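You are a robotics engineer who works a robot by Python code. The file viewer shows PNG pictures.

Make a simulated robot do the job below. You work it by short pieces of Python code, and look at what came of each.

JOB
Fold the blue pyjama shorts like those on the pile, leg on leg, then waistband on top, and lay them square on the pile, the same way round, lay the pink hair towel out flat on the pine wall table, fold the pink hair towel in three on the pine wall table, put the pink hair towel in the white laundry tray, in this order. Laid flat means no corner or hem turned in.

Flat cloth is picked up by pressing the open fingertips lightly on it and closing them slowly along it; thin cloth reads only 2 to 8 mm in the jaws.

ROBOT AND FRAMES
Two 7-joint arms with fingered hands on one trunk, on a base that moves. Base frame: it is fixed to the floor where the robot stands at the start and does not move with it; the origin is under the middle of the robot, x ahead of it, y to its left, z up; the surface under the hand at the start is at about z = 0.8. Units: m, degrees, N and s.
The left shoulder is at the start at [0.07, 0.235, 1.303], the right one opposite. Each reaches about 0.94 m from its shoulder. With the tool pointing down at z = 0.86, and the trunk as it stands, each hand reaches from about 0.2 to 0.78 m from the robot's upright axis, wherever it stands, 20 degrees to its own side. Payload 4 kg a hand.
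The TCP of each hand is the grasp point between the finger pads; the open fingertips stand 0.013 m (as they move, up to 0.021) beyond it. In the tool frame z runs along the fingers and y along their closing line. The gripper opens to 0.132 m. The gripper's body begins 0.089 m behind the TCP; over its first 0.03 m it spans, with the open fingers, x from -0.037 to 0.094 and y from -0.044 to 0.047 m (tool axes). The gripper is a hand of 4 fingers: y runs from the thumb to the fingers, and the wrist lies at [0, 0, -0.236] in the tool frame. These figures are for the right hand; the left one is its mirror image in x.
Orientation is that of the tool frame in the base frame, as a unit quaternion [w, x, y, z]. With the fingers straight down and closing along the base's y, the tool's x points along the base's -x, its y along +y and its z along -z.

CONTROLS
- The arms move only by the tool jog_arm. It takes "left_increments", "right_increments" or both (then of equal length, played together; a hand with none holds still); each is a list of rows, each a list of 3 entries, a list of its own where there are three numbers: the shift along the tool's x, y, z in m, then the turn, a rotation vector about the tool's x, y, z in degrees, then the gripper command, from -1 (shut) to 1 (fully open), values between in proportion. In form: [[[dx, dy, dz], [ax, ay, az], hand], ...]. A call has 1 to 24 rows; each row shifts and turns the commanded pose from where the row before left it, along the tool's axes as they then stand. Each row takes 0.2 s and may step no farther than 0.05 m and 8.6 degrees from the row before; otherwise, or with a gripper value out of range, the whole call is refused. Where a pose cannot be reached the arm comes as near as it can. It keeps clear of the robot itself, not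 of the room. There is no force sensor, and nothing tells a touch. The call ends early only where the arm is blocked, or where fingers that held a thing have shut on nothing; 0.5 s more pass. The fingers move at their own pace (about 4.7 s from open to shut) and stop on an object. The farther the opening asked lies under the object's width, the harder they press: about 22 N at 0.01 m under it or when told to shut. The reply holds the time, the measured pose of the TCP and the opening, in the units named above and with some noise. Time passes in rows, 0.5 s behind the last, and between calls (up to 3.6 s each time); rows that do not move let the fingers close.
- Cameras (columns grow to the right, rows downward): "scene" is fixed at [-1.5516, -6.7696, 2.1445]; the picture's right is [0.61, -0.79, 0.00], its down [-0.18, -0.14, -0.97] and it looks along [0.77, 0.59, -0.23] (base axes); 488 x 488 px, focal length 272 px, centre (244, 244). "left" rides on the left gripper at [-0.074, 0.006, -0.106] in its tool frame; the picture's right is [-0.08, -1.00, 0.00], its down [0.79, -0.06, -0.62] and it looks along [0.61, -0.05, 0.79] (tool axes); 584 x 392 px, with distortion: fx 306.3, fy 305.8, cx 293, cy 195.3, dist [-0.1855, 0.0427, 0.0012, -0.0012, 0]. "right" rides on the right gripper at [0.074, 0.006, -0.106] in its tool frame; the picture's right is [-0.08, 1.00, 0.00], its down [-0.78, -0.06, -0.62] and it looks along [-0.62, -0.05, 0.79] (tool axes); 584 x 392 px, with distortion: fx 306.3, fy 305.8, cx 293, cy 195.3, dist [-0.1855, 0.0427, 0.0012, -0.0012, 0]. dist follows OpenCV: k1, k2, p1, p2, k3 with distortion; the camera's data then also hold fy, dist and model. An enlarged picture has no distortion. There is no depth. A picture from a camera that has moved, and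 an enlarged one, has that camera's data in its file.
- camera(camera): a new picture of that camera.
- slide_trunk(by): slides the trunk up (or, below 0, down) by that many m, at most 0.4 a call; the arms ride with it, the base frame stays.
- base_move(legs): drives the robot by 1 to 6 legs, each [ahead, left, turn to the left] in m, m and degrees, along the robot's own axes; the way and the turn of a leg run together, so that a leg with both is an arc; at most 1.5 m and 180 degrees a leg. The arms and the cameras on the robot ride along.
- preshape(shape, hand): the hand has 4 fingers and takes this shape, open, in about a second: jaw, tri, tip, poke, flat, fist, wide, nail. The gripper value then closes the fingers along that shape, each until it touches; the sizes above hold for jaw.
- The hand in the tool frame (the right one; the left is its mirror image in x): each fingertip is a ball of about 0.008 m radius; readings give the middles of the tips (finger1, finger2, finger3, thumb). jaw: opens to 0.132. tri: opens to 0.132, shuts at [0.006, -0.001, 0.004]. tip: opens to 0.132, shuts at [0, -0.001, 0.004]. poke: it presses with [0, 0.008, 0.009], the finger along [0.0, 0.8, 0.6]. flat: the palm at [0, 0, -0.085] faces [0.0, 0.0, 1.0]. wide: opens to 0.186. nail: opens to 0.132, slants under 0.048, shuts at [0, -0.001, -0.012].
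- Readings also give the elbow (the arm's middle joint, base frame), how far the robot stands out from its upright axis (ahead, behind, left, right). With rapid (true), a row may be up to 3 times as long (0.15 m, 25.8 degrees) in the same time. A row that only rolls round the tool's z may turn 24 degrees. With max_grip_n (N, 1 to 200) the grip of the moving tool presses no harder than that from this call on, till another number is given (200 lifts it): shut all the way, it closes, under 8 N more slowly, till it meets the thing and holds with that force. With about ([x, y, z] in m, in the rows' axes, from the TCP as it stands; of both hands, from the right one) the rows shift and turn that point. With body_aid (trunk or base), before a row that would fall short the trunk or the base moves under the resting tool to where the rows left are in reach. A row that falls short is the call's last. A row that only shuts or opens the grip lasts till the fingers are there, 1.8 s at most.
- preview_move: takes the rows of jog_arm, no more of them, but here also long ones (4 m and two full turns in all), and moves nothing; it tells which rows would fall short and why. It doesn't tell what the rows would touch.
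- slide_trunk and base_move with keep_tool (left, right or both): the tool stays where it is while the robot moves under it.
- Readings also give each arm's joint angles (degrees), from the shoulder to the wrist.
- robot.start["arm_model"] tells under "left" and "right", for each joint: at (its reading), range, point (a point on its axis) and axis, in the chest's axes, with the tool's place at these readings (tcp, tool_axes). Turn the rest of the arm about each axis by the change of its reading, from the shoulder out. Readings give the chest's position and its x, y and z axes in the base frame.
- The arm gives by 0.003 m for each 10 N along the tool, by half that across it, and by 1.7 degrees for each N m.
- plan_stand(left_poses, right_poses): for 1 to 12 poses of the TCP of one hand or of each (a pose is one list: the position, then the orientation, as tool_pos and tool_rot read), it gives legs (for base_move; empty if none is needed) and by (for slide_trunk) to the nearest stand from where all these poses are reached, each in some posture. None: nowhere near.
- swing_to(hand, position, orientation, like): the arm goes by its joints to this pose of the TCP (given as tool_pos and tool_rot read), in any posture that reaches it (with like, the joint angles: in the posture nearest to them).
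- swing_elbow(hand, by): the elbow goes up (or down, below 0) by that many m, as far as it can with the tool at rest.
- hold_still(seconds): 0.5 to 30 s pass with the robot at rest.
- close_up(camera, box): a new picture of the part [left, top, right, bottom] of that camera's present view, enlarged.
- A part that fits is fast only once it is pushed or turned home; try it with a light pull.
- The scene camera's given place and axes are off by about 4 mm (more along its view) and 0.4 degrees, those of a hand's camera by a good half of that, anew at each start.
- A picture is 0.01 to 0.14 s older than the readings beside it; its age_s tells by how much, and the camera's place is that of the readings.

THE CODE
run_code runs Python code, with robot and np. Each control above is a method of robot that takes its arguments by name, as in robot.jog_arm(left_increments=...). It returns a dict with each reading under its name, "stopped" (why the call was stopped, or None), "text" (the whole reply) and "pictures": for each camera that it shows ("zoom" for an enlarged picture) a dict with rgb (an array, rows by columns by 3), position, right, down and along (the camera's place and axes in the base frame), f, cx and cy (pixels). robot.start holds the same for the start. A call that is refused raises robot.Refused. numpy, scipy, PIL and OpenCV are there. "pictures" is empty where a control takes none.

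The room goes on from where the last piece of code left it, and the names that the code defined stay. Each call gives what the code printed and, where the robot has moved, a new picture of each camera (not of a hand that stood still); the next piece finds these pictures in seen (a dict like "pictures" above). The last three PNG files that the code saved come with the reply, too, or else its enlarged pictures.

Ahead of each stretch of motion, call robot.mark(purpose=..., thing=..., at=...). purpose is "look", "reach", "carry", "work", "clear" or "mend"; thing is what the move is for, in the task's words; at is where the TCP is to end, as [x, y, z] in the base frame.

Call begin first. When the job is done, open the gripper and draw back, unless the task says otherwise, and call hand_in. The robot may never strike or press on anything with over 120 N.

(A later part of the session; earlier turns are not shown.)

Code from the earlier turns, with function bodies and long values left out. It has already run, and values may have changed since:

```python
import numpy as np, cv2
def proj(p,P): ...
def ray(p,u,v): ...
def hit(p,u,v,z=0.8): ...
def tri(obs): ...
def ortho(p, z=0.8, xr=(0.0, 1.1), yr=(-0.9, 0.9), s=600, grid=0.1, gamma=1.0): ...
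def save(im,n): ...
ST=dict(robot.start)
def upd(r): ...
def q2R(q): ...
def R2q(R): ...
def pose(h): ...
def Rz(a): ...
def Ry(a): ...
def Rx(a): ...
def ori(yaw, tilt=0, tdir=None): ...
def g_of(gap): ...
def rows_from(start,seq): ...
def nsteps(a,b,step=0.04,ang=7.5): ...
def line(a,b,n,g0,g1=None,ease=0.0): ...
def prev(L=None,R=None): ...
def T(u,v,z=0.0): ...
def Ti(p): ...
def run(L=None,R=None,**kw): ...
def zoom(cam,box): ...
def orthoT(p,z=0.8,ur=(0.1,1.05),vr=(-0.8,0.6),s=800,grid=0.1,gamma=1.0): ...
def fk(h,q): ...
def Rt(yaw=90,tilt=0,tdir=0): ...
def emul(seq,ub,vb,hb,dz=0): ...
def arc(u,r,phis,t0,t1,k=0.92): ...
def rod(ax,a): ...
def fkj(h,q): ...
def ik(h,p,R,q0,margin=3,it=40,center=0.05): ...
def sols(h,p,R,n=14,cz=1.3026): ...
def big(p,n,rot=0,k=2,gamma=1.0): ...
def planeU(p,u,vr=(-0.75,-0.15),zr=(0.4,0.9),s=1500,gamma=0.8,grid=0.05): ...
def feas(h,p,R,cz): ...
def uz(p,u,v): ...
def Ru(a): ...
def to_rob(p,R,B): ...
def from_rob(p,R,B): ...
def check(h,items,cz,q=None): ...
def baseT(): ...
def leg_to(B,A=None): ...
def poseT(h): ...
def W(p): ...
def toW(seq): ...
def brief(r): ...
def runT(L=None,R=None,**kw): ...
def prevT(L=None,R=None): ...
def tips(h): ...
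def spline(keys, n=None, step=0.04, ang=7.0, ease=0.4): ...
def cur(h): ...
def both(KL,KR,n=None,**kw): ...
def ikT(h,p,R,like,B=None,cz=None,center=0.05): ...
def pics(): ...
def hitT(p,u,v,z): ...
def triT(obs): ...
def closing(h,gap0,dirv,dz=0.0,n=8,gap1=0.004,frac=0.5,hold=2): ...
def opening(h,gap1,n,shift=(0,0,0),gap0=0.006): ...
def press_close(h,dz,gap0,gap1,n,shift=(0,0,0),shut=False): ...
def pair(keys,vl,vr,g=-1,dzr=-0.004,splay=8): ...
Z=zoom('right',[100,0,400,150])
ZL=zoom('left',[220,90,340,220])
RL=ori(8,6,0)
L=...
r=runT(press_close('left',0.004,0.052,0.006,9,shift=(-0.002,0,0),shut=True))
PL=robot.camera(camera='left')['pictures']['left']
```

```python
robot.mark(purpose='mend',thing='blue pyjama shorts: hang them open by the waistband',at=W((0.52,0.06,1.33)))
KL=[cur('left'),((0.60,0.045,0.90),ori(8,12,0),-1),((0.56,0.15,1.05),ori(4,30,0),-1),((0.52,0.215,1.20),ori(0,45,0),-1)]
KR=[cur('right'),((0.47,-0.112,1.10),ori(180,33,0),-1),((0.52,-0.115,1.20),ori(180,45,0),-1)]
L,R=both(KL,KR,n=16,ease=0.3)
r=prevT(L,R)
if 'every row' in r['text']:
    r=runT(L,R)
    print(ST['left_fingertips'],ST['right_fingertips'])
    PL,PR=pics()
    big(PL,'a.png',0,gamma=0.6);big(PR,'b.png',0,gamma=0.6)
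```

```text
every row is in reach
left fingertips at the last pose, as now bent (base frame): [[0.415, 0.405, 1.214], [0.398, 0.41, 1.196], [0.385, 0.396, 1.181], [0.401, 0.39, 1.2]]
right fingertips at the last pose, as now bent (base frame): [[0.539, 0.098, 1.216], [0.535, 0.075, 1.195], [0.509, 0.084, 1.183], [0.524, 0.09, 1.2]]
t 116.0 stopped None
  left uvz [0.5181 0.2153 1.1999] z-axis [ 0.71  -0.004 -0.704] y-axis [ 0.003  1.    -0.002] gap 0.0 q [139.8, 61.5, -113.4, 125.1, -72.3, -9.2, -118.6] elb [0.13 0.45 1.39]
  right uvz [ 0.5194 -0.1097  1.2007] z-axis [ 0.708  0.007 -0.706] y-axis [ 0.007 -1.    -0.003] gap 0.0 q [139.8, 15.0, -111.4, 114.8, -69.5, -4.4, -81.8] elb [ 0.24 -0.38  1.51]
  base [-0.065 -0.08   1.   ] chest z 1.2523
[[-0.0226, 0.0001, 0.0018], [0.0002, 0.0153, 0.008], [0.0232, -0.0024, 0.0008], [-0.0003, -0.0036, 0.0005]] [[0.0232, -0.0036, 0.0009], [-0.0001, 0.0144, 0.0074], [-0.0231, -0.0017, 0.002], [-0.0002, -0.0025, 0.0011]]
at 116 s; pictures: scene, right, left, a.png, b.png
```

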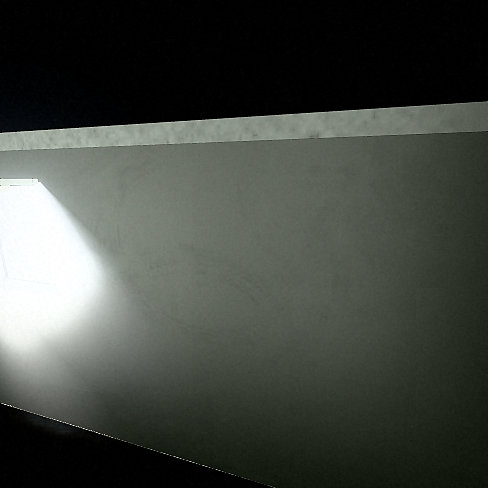

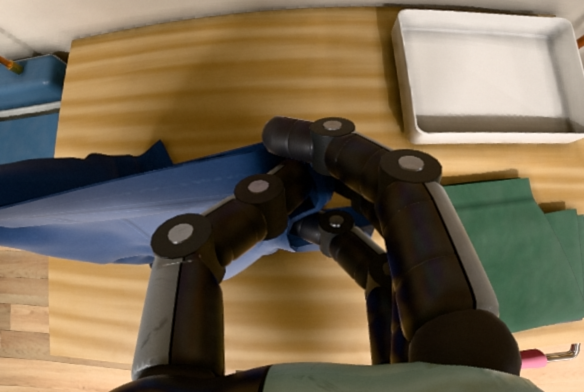

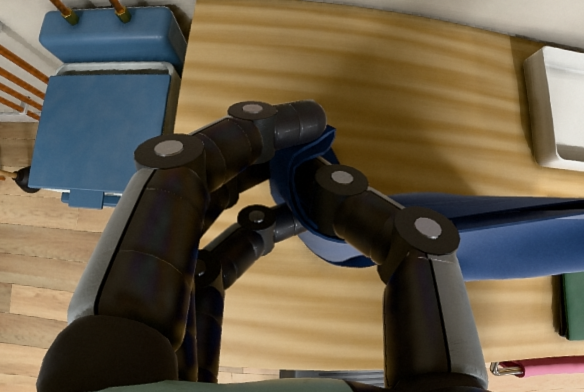

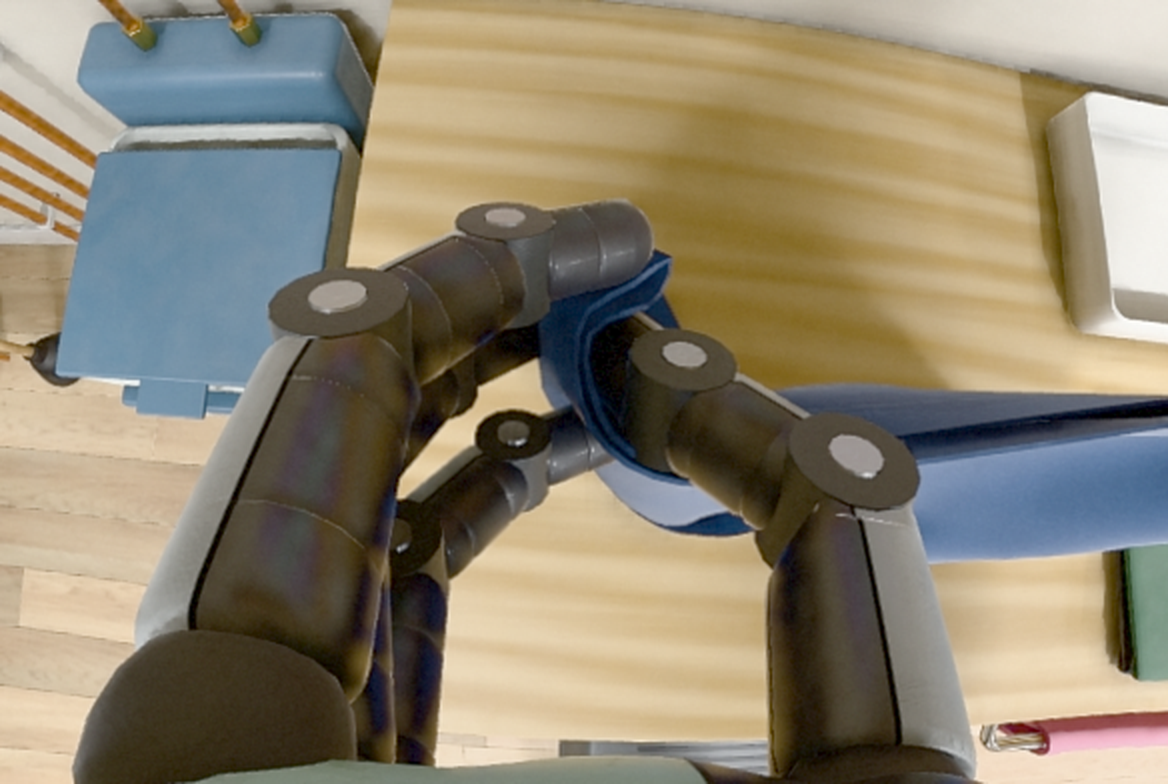

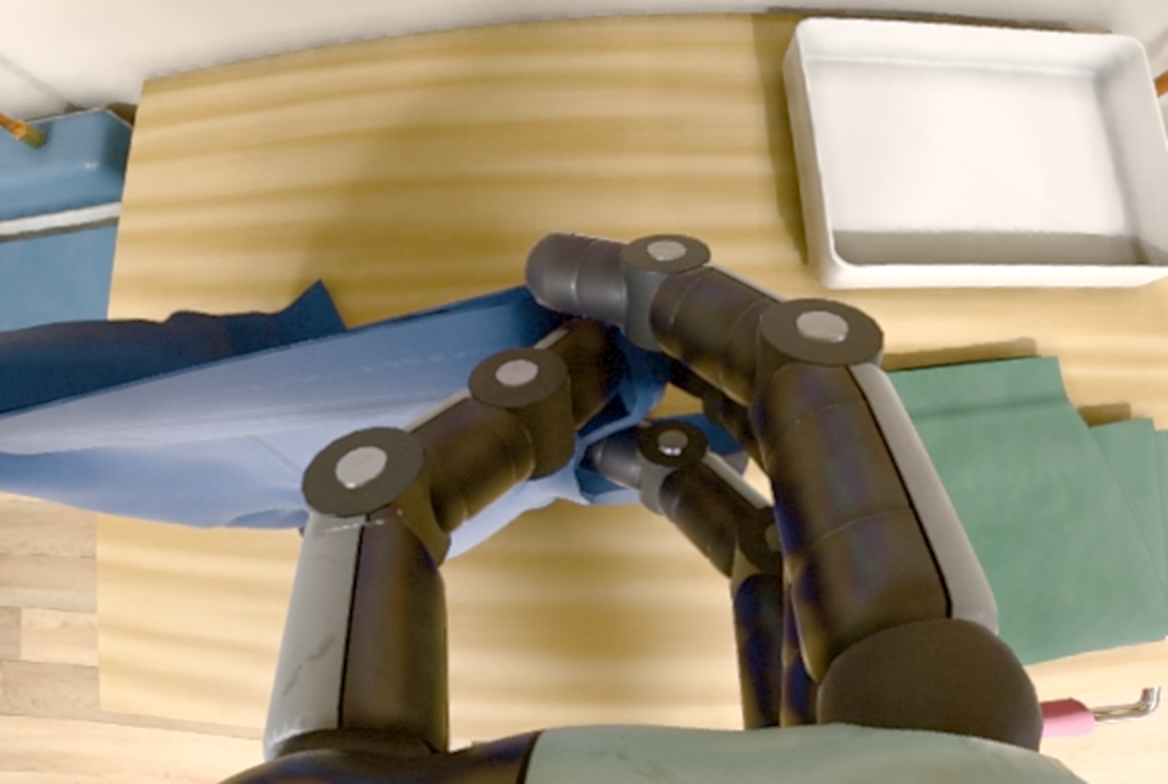

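```python
r=upd(robot.slide_trunk(by=0.135));brief(r)
B4=(-0.19,0.055,0)
r=upd(robot.base_move(legs=[leg_to(B4)],keep_tool='both'));brief(r)
PL,PR=pics()
big(PL,'a.png',0,gamma=0.6);big(PR,'b.png',0,gamma=0.6)
def pairA(keys,vl,vr,g=-1):
    KL=[cur('left')]+[((u,vl,z),ori(0,t),g) for u,z,t in keys]
    KR=[cur('right')]+[((u,vr,z),ori(180,t,0),g) for u,z,t in keys]
    return KL,KR
KL,KR=pairA([(0.70,1.32,68),(0.69,1.27,66),(0.50,1.08,58),(0.32,0.90,52),(0.25,0.84,50)],0.218,-0.098)
L,R=both(KL,KR,ease=0.2);print(len(L))
r=prevT(L,R)
```

```text
t 120.0 stopped None
  left uvz [0.5184 0.2157 1.3336] z-axis [ 0.709 -0.001 -0.705] y-axis [ 0.  1. -0.] gap 0.0 q [139.9, 61.6, -113.4, 125.2, -72.4, -9.2, -118.5] elb [0.14 0.45 1.53]
  right uvz [ 0.5198 -0.1098  1.3347] z-axis [ 0.71   0.007 -0.704] y-axis [ 0.007 -1.    -0.003] gap 0.0 q [140.1, 15.0, -111.6, 115.0, -69.3, -4.3, -81.5] elb [ 0.24 -0.38  1.64]
  base [-0.065 -0.08   1.   ] chest z 1.3868
t 124.5 stopped None
  left uvz [0.5177 0.2104 1.3354] z-axis [ 0.71  -0.003 -0.704] y-axis [ 0.001  1.    -0.003] gap 0.0 q [128.4, 32.8, -111.9, 99.6, -65.8, -10.1, -113.7] elb [0.13 0.45 1.57]
  right uvz [ 0.5196 -0.1152  1.3355] z-axis [ 0.711  0.005 -0.703] y-axis [ 0.007 -1.    -0.   ] gap 0.0 q [134.4, 29.1, -121.8, 99.4, -57.5, -5.7, -111.9] elb [ 0.11 -0.33  1.6 ]
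  base [-0.188  0.05  -0.5  ] chest z 1.3876
26
left hand would fall short: row 22, 23, 24 (row 22: joint 3, 7 at its end (1 is at the shoulder); short by 0.03 m and 0.0 degrees; another posture of the arm reaches the last pose; with body_aid the robot looks for a place from which the rows are in reach)
right hand would fall short: row 22, 23, 24 (row 22: joint 3, 7 at its end (1 is at the shoulder); short by 0.011 m and 0.0 degrees; another posture of the arm reaches the last pose; with body_aid the robot looks for a place from which the rows are in reach)
left fingertips at the last pose, as now bent (base frame): [[0.166, 0.301, 0.856], [0.15, 0.312, 0.836], [0.139, 0.288, 0.822], [0.152, 0.294, 0.839]]
right fingertips at the last pose, as now bent (base frame): [[0.279, 0.013, 0.858], [0.278, -0.009, 0.836], [0.254, 0.001, 0.821], [0.267, 0.006, 0.84]]
at 126 s; pictures: scene, right, left, a.png, b.png
```

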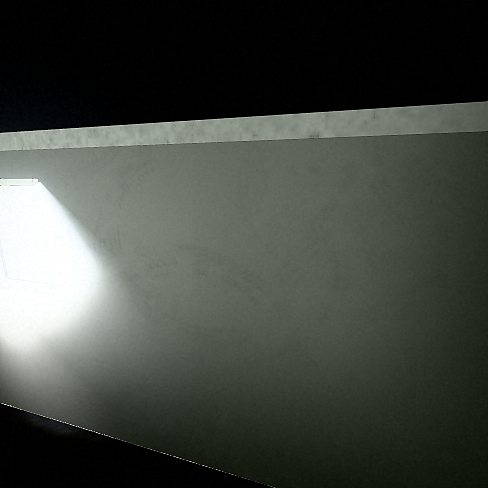

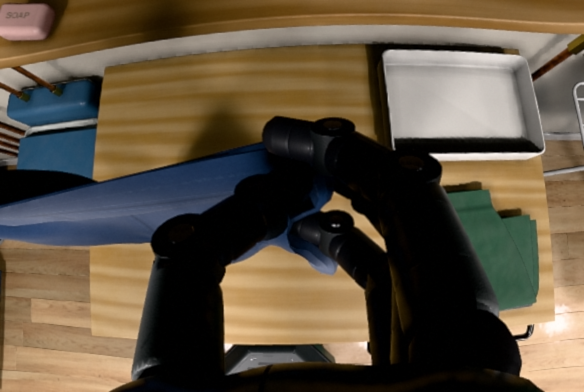

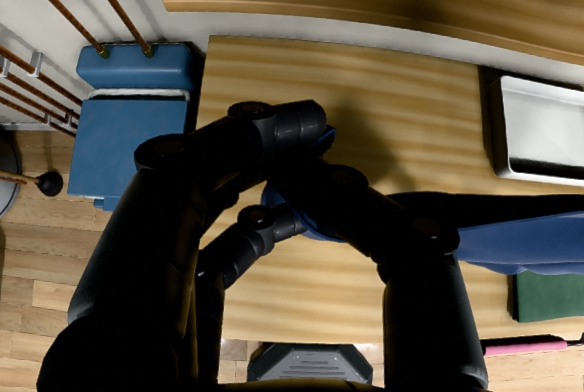

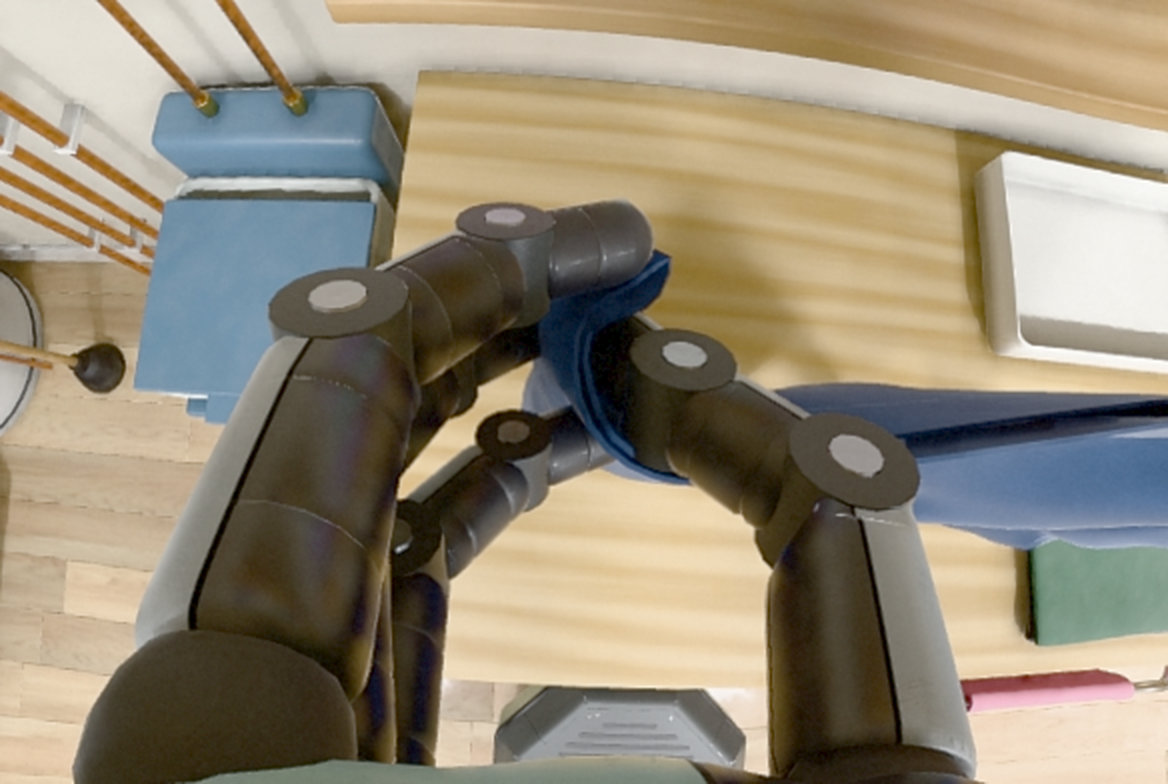

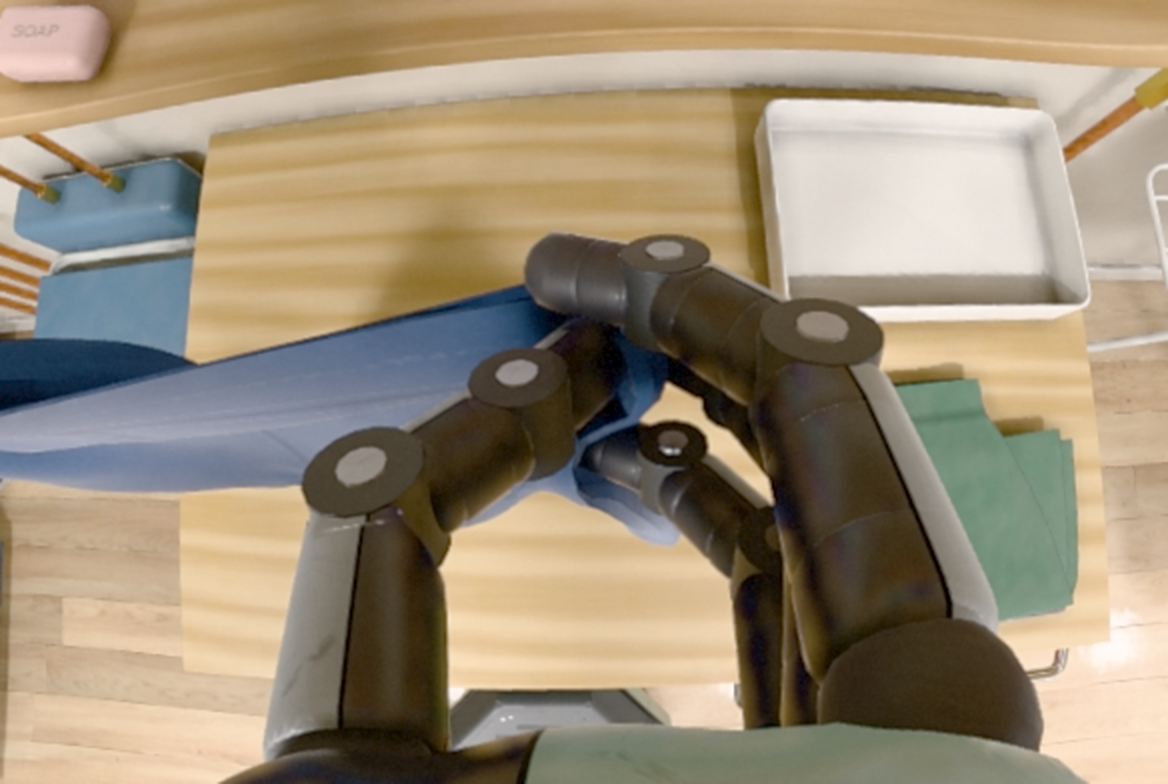

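```python
robot.mark(purpose='mend',thing='blue pyjama shorts: lay them flat again',at=W((0.25,0.06,0.84)))
KL,KR=pairA([(0.68,1.335,64),(0.70,1.30,66),(0.675,1.255,64),(0.50,1.09,52)],0.215,-0.103)
L,R=both(KL,KR,n=22,ease=0.3)
r=prevT(L,R)
if 'every row' in r['text']:
    r=runT(L,R)
    PL,PR=pics()
    big(PL,'a.png',0,gamma=0.6);big(PR,'b.png',0,gamma=0.6)
    a_=orthoT(PL,z=0.81,ur=(0.3,0.9),vr=(-0.35,0.45),s=750,grid=0.05,gamma=0.6);b_=orthoT(PR,z=0.81,ur=(0.3,0.9),vr=(-0.35,0.45),s=750,grid=0.05,gamma=0.6)
    save(np.hstack([a_,b_]),'c.png')
```

```text
every row is in reach
left fingertips at the last pose, as now bent (base frame): [[0.399, 0.392, 1.107], [0.383, 0.403, 1.086], [0.372, 0.379, 1.072], [0.385, 0.384, 1.09]]
right fingertips at the last pose, as now bent (base frame): [[0.513, 0.102, 1.108], [0.512, 0.08, 1.086], [0.489, 0.09, 1.071], [0.501, 0.095, 1.09]]
t 131.5 stopped None
  left uvz [0.5001 0.2154 1.0901] z-axis [ 0.786  0.001 -0.618] y-axis [-0.004  1.    -0.003] gap 0.0 q [104.0, 35.4, -124.3, 108.5, -40.3, -45.5, -117.5] elb [0.18 0.46 1.44]
  right uvz [ 0.5001 -0.1023  1.0901] z-axis [ 0.787 -0.003 -0.616] y-axis [-0.005 -1.    -0.001] gap 0.0 q [104.2, 31.2, -124.6, 106.9, -41.3, -45.2, -114.8] elb [ 0.18 -0.35  1.45]
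  base [-0.188  0.05  -0.4  ] chest z 1.3874
at 132 s; pictures: scene, right, left, a.png, b.png, c.png
```

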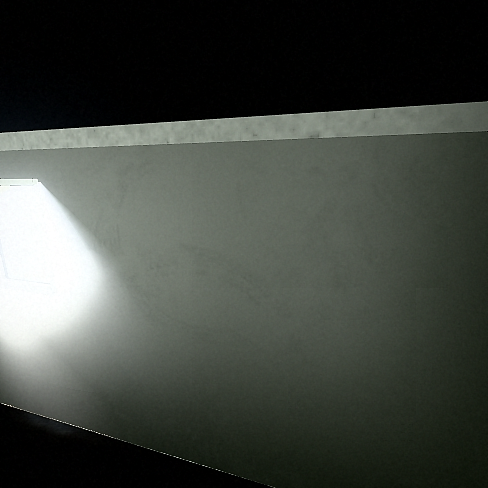

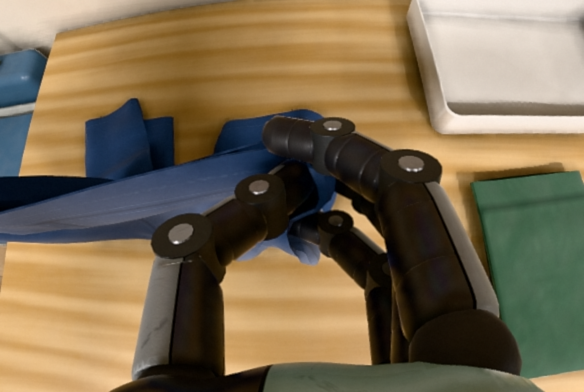

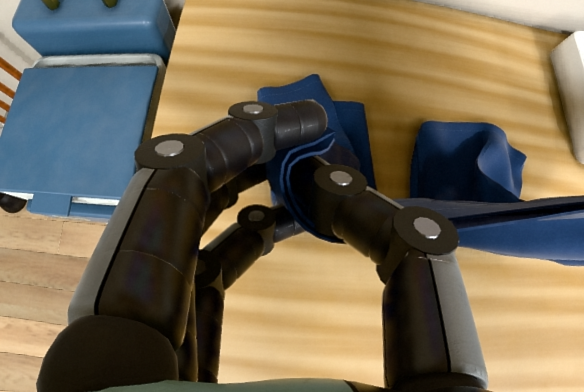

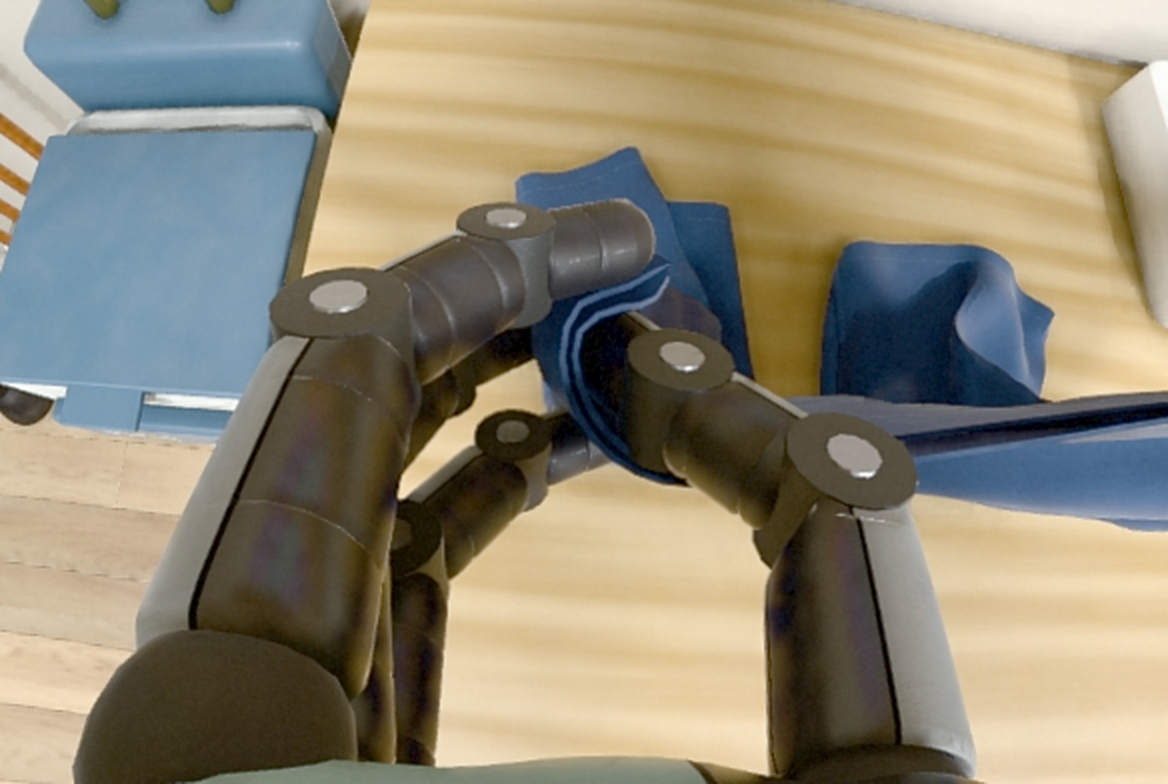

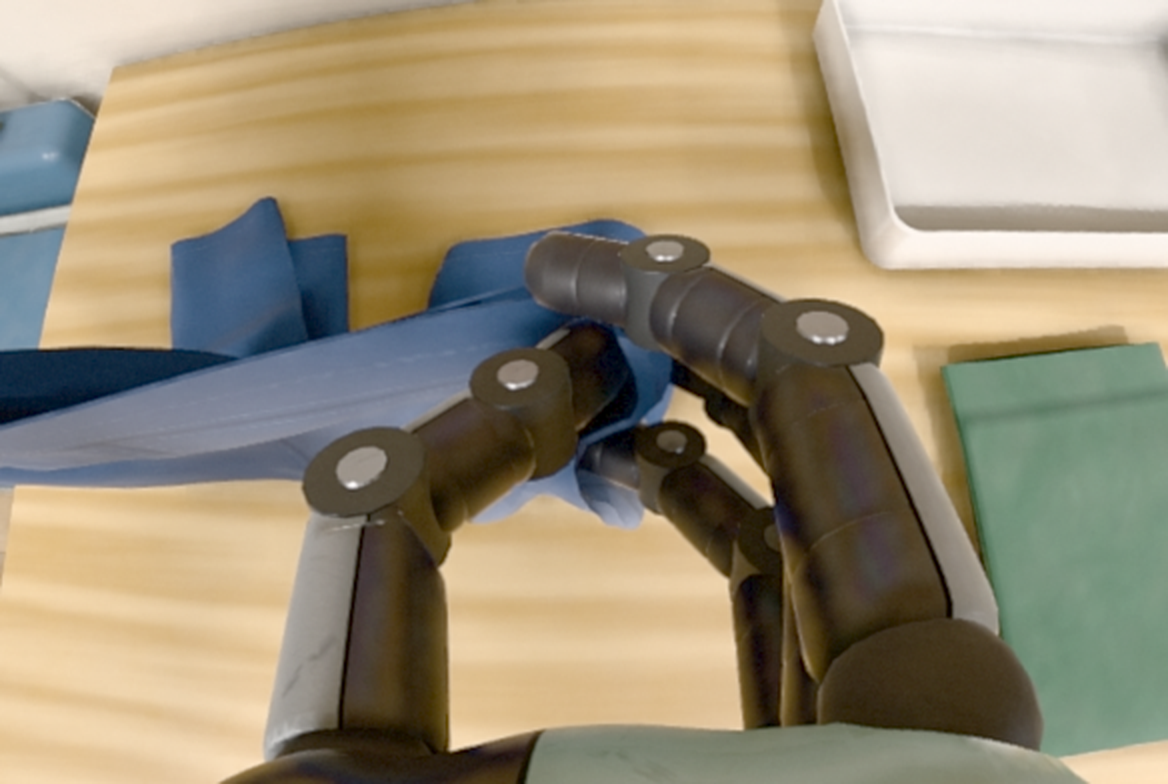

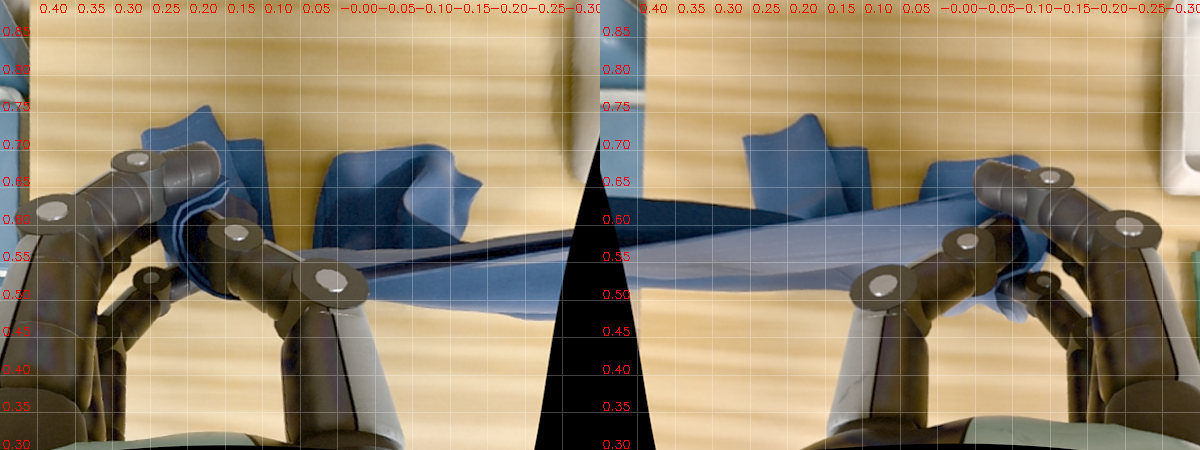

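```python
for t in(45,35):
    KL,KR=pairA([(0.34,0.925,t+3),(0.255,0.842,t)],0.215,-0.103)
    L,R=both(KL,KR,n=13,ease=0.3)
    r=prevT(L,R)
```

```text
every row is in reach
left fingertips at the last pose, as now bent (base frame): [[0.173, 0.302, 0.857], [0.156, 0.313, 0.836], [0.144, 0.288, 0.824], [0.159, 0.294, 0.841]]
right fingertips at the last pose, as now bent (base frame): [[0.288, 0.009, 0.858], [0.285, -0.014, 0.837], [0.26, -0.004, 0.824], [0.275, 0.001, 0.841]]
every row is in reach
left fingertips at the last pose, as now bent (base frame): [[0.175, 0.303, 0.854], [0.155, 0.313, 0.836], [0.141, 0.287, 0.827], [0.158, 0.294, 0.841]]
right fingertips at the last pose, as now bent (base frame): [[0.291, 0.01, 0.855], [0.284, -0.014, 0.836], [0.258, -0.006, 0.827], [0.275, 0.0, 0.841]]
at 133 s; pictures: scene
```

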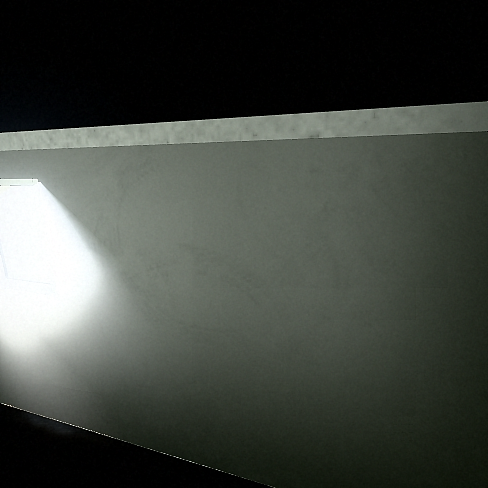

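```python
KL,KR=pairA([(0.34,0.925,48),(0.252,0.842,45)],0.215,-0.103)
L,R=both(KL,KR,n=13,ease=0.3)
def open_from(k,gap1,n,shift=(0,0,0),gap0=0.008):
    return [(np.asarray(k[0])+np.asarray(shift,float)*i/n,k[1],g_of(gap0+(gap1-gap0)*i/n)) for i in range(1,n+1)]
L+=open_from(L[-1],0.055,9,(-0.012,0.0,-0.004));R+=open_from(R[-1],0.055,9,(-0.012,0.0,-0.004))
r=prevT(L,R)
if 'every row' in r['text']:
    r=runT(L,R)
    PL,PR=pics()
    big(PL,'a.png',0,gamma=0.6);big(PR,'b.png',0,gamma=0.6)
```

```text
left hand would fall short: row 16 (row 16: joint 3, 7 at its end (1 is at the shoulder); short by 0.004 m and 1.0 degrees; another posture of the arm reaches the last pose; with body_aid the robot looks for a place from which the rows are in reach)
right hand would fall short: row 21 (row 21: joint 3, 7 at its end (1 is at the shoulder); short by 0.003 m and 1.0 degrees; another posture of the arm reaches the last pose; with body_aid the robot looks for a place from which the rows are in reach)
left fingertips at the last pose, as now bent (base frame): [[0.159, 0.296, 0.853], [0.141, 0.308, 0.832], [0.129, 0.282, 0.82], [0.145, 0.288, 0.836]]
right fingertips at the last pose, as now bent (base frame): [[0.274, 0.003, 0.854], [0.271, -0.019, 0.833], [0.246, -0.01, 0.82], [0.261, -0.005, 0.837]]
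at 133 s; pictures: scene
```

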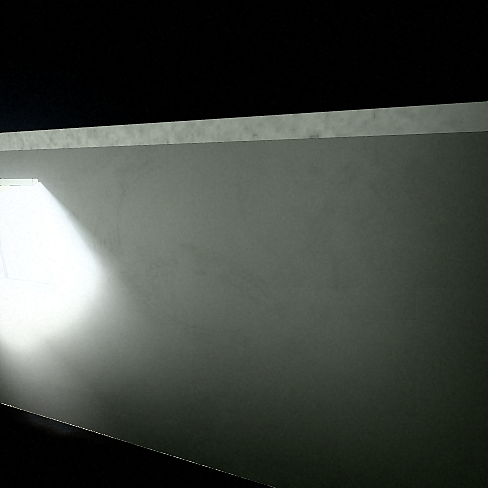

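```python
KL,KR=pairA([(0.34,0.925,43),(0.25,0.842,38)],0.215,-0.103)
L,R=both(KL,KR,n=13,ease=0.3)
L+=open_from(L[-1],0.055,9,(-0.012,0.0,-0.004));R+=open_from(R[-1],0.055,9,(-0.012,0.0,-0.004))
r=prevT(L,R)
if 'every row' in r['text']:
    r=runT(L,R)
    PL,PR=pics()
    big(PL,'a.png',0,gamma=0.6);big(PR,'b.png',0,gamma=0.6)
```

```text
every row is in reach
left fingertips at the last pose, as now bent (base frame): [[0.159, 0.296, 0.851], [0.139, 0.307, 0.832], [0.126, 0.281, 0.823], [0.143, 0.288, 0.837]]
right fingertips at the last pose, as now bent (base frame): [[0.274, 0.003, 0.853], [0.269, -0.02, 0.833], [0.242, -0.012, 0.823], [0.259, -0.006, 0.838]]
t 138.0 stopped None
  left uvz [0.2396 0.2163 0.837 ] z-axis [ 0.618 -0.001 -0.786] y-axis [0.006 1.    0.003] gap 0.0543 q [75.4, 31.2, -144.8, 116.6, -2.3, -69.9, -133.3] elb [0.18 0.45 1.29]
  right uvz [ 0.237  -0.1042  0.8386] z-axis [ 0.616  0.001 -0.788] y-axis [ 0.003 -1.     0.001] gap 0.054 q [76.2, 27.3, -143.2, 116.0, -12.4, -70.0, -123.4] elb [ 0.18 -0.33  1.29]
  base [-0.188  0.05  -0.4  ] chest z 1.3885
at 138 s; pictures: scene, right, left, a.png, b.png
```

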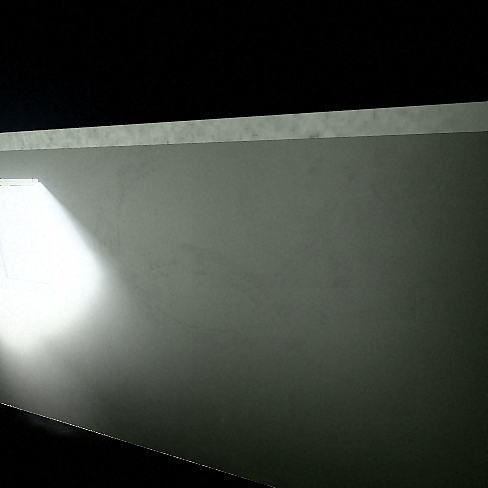

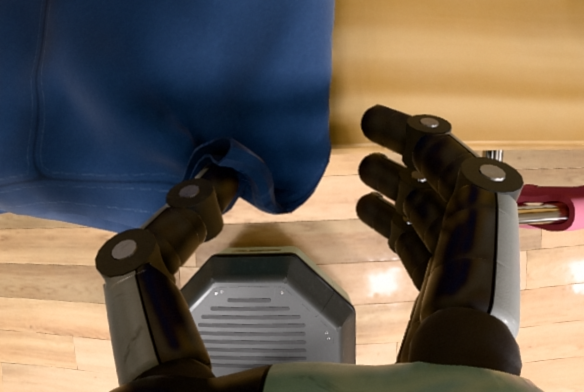

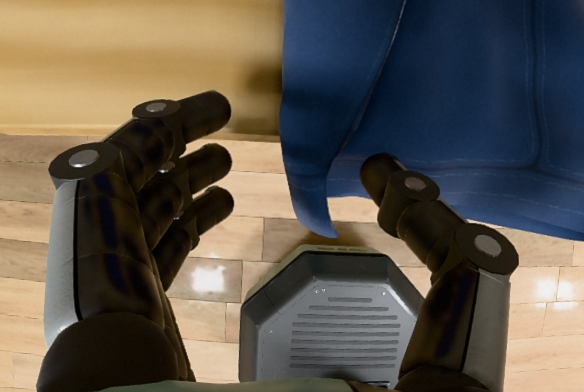

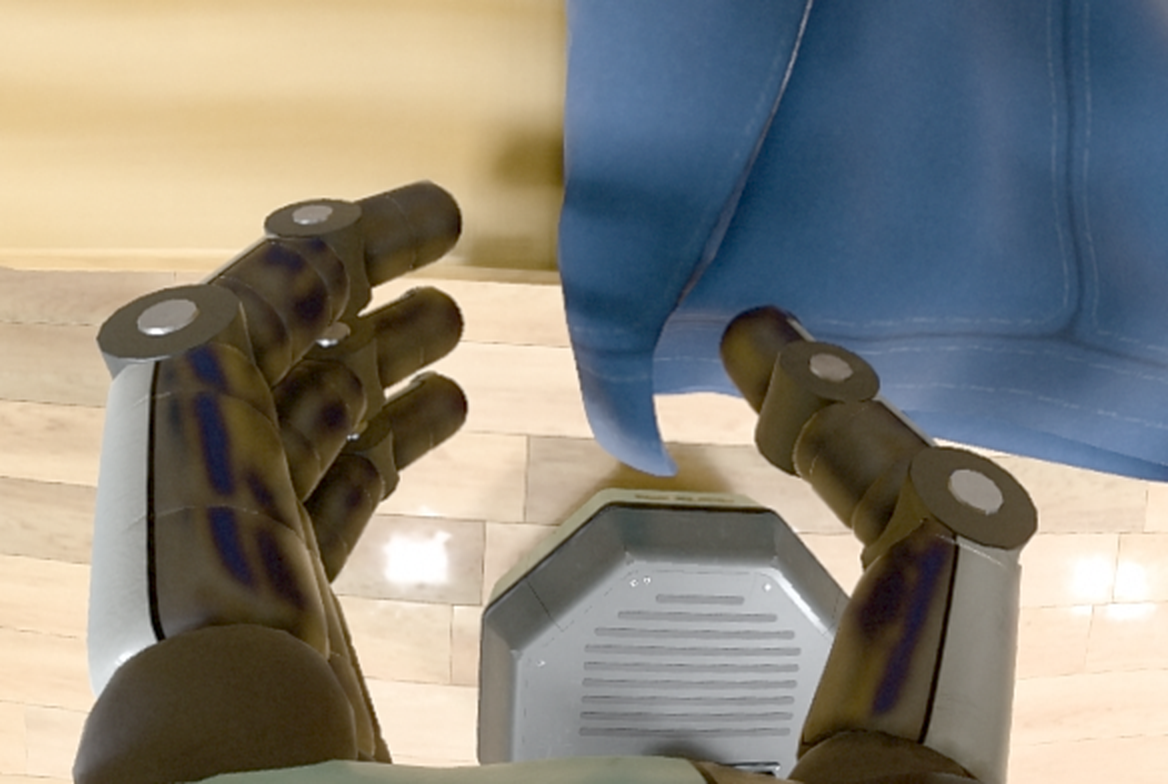

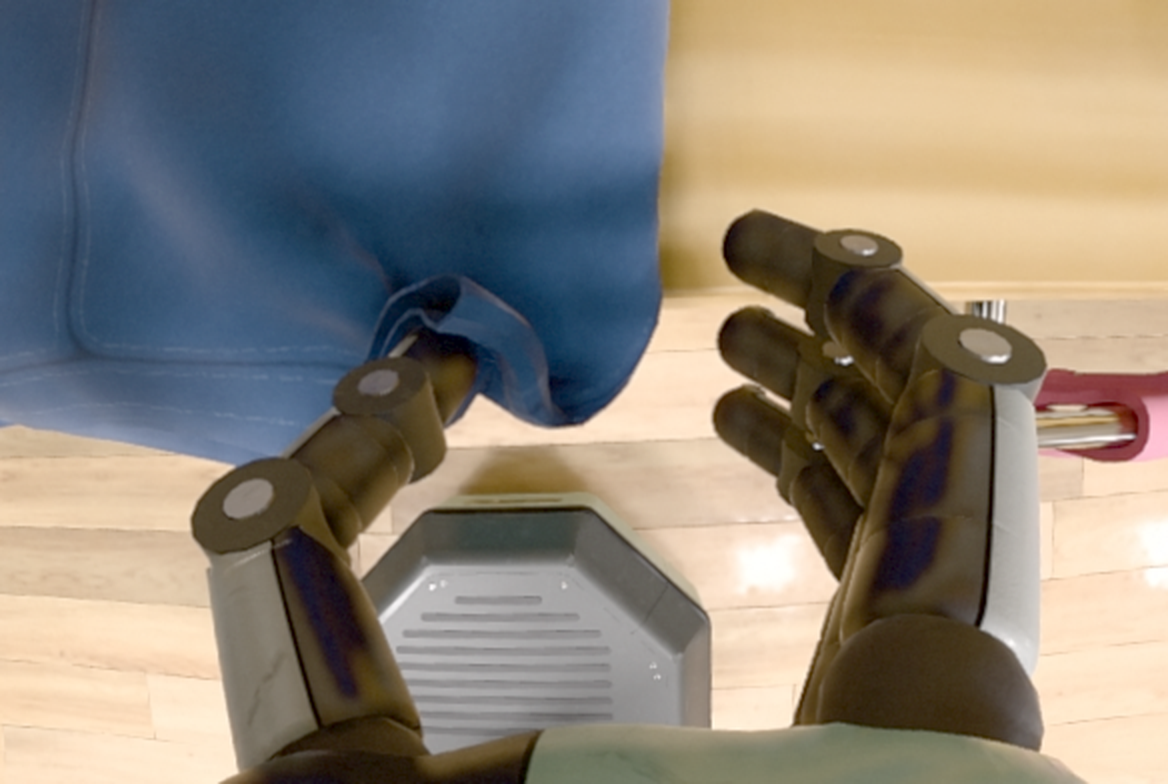

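```python
robot.mark(purpose='clear',thing='blue pyjama shorts',at=W((0.48,0.06,1.15)))
KL=[cur('left'),((0.235,0.22,0.89),ori(0,30),g_of(0.07)),((0.36,0.22,1.05),ori(0,34),g_of(0.11)),((0.47,0.20,1.16),ori(0,38),1.0)]
KR=[cur('right'),((0.212,-0.10,0.875),ori(180,26,0),g_of(0.07)),((0.34,-0.11,1.04),ori(180,33,0),g_of(0.11)),((0.47,-0.10,1.16),ori(180,38,0),1.0)]
L,R=both(KL,KR,n=16,ease=0.4)
r=prevT(L,R)
if 'every row' in r['text']:
    r=runT(L,R)
    PL,PR=pics()
    big(PL,'a.png',0,gamma=0.7);big(PR,'b.png',0,gamma=0.7)
    a_=orthoT(PL,z=0.81,ur=(0.15,0.85),vr=(-0.0,0.45),s=1400,grid=0.05,gamma=0.6);b_=orthoT(PR,z=0.81,ur=(0.15,0.85),vr=(-0.35,0.1),s=1400,grid=0.05,gamma=0.6)
    save(np.hstack([a_,b_]),'c.png')
```

```text
every row is in reach
left fingertips at the last pose, as now bent (base frame): [[0.367, 0.402, 1.171], [0.35, 0.395, 1.157], [0.333, 0.389, 1.143], [0.377, 0.328, 1.158]]
right fingertips at the last pose, as now bent (base frame): [[0.506, 0.059, 1.17], [0.49, 0.052, 1.156], [0.473, 0.045, 1.142], [0.462, 0.118, 1.157]]
t 141.8 stopped None
  left uvz [0.4698 0.2008 1.1607] z-axis [ 0.617 -0.002 -0.787] y-axis [-0.     1.    -0.003] gap 0.1245 q [99.4, 37.3, -95.9, 107.1, -73.6, -28.8, -112.6] elb [0.18 0.47 1.43]
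  right uvz [ 0.4705 -0.0999  1.1603] z-axis [ 0.613  0.002 -0.79 ] y-axis [ 0.002 -1.    -0.002] gap 0.1233 q [100.8, 35.5, -98.0, 105.8, -71.7, -27.4, -113.2] elb [ 0.17 -0.36  1.44]
  base [-0.188  0.05  -0.4  ] chest z 1.387
at 142 s; pictures: scene, right, left, a.png, b.png, c.png
```

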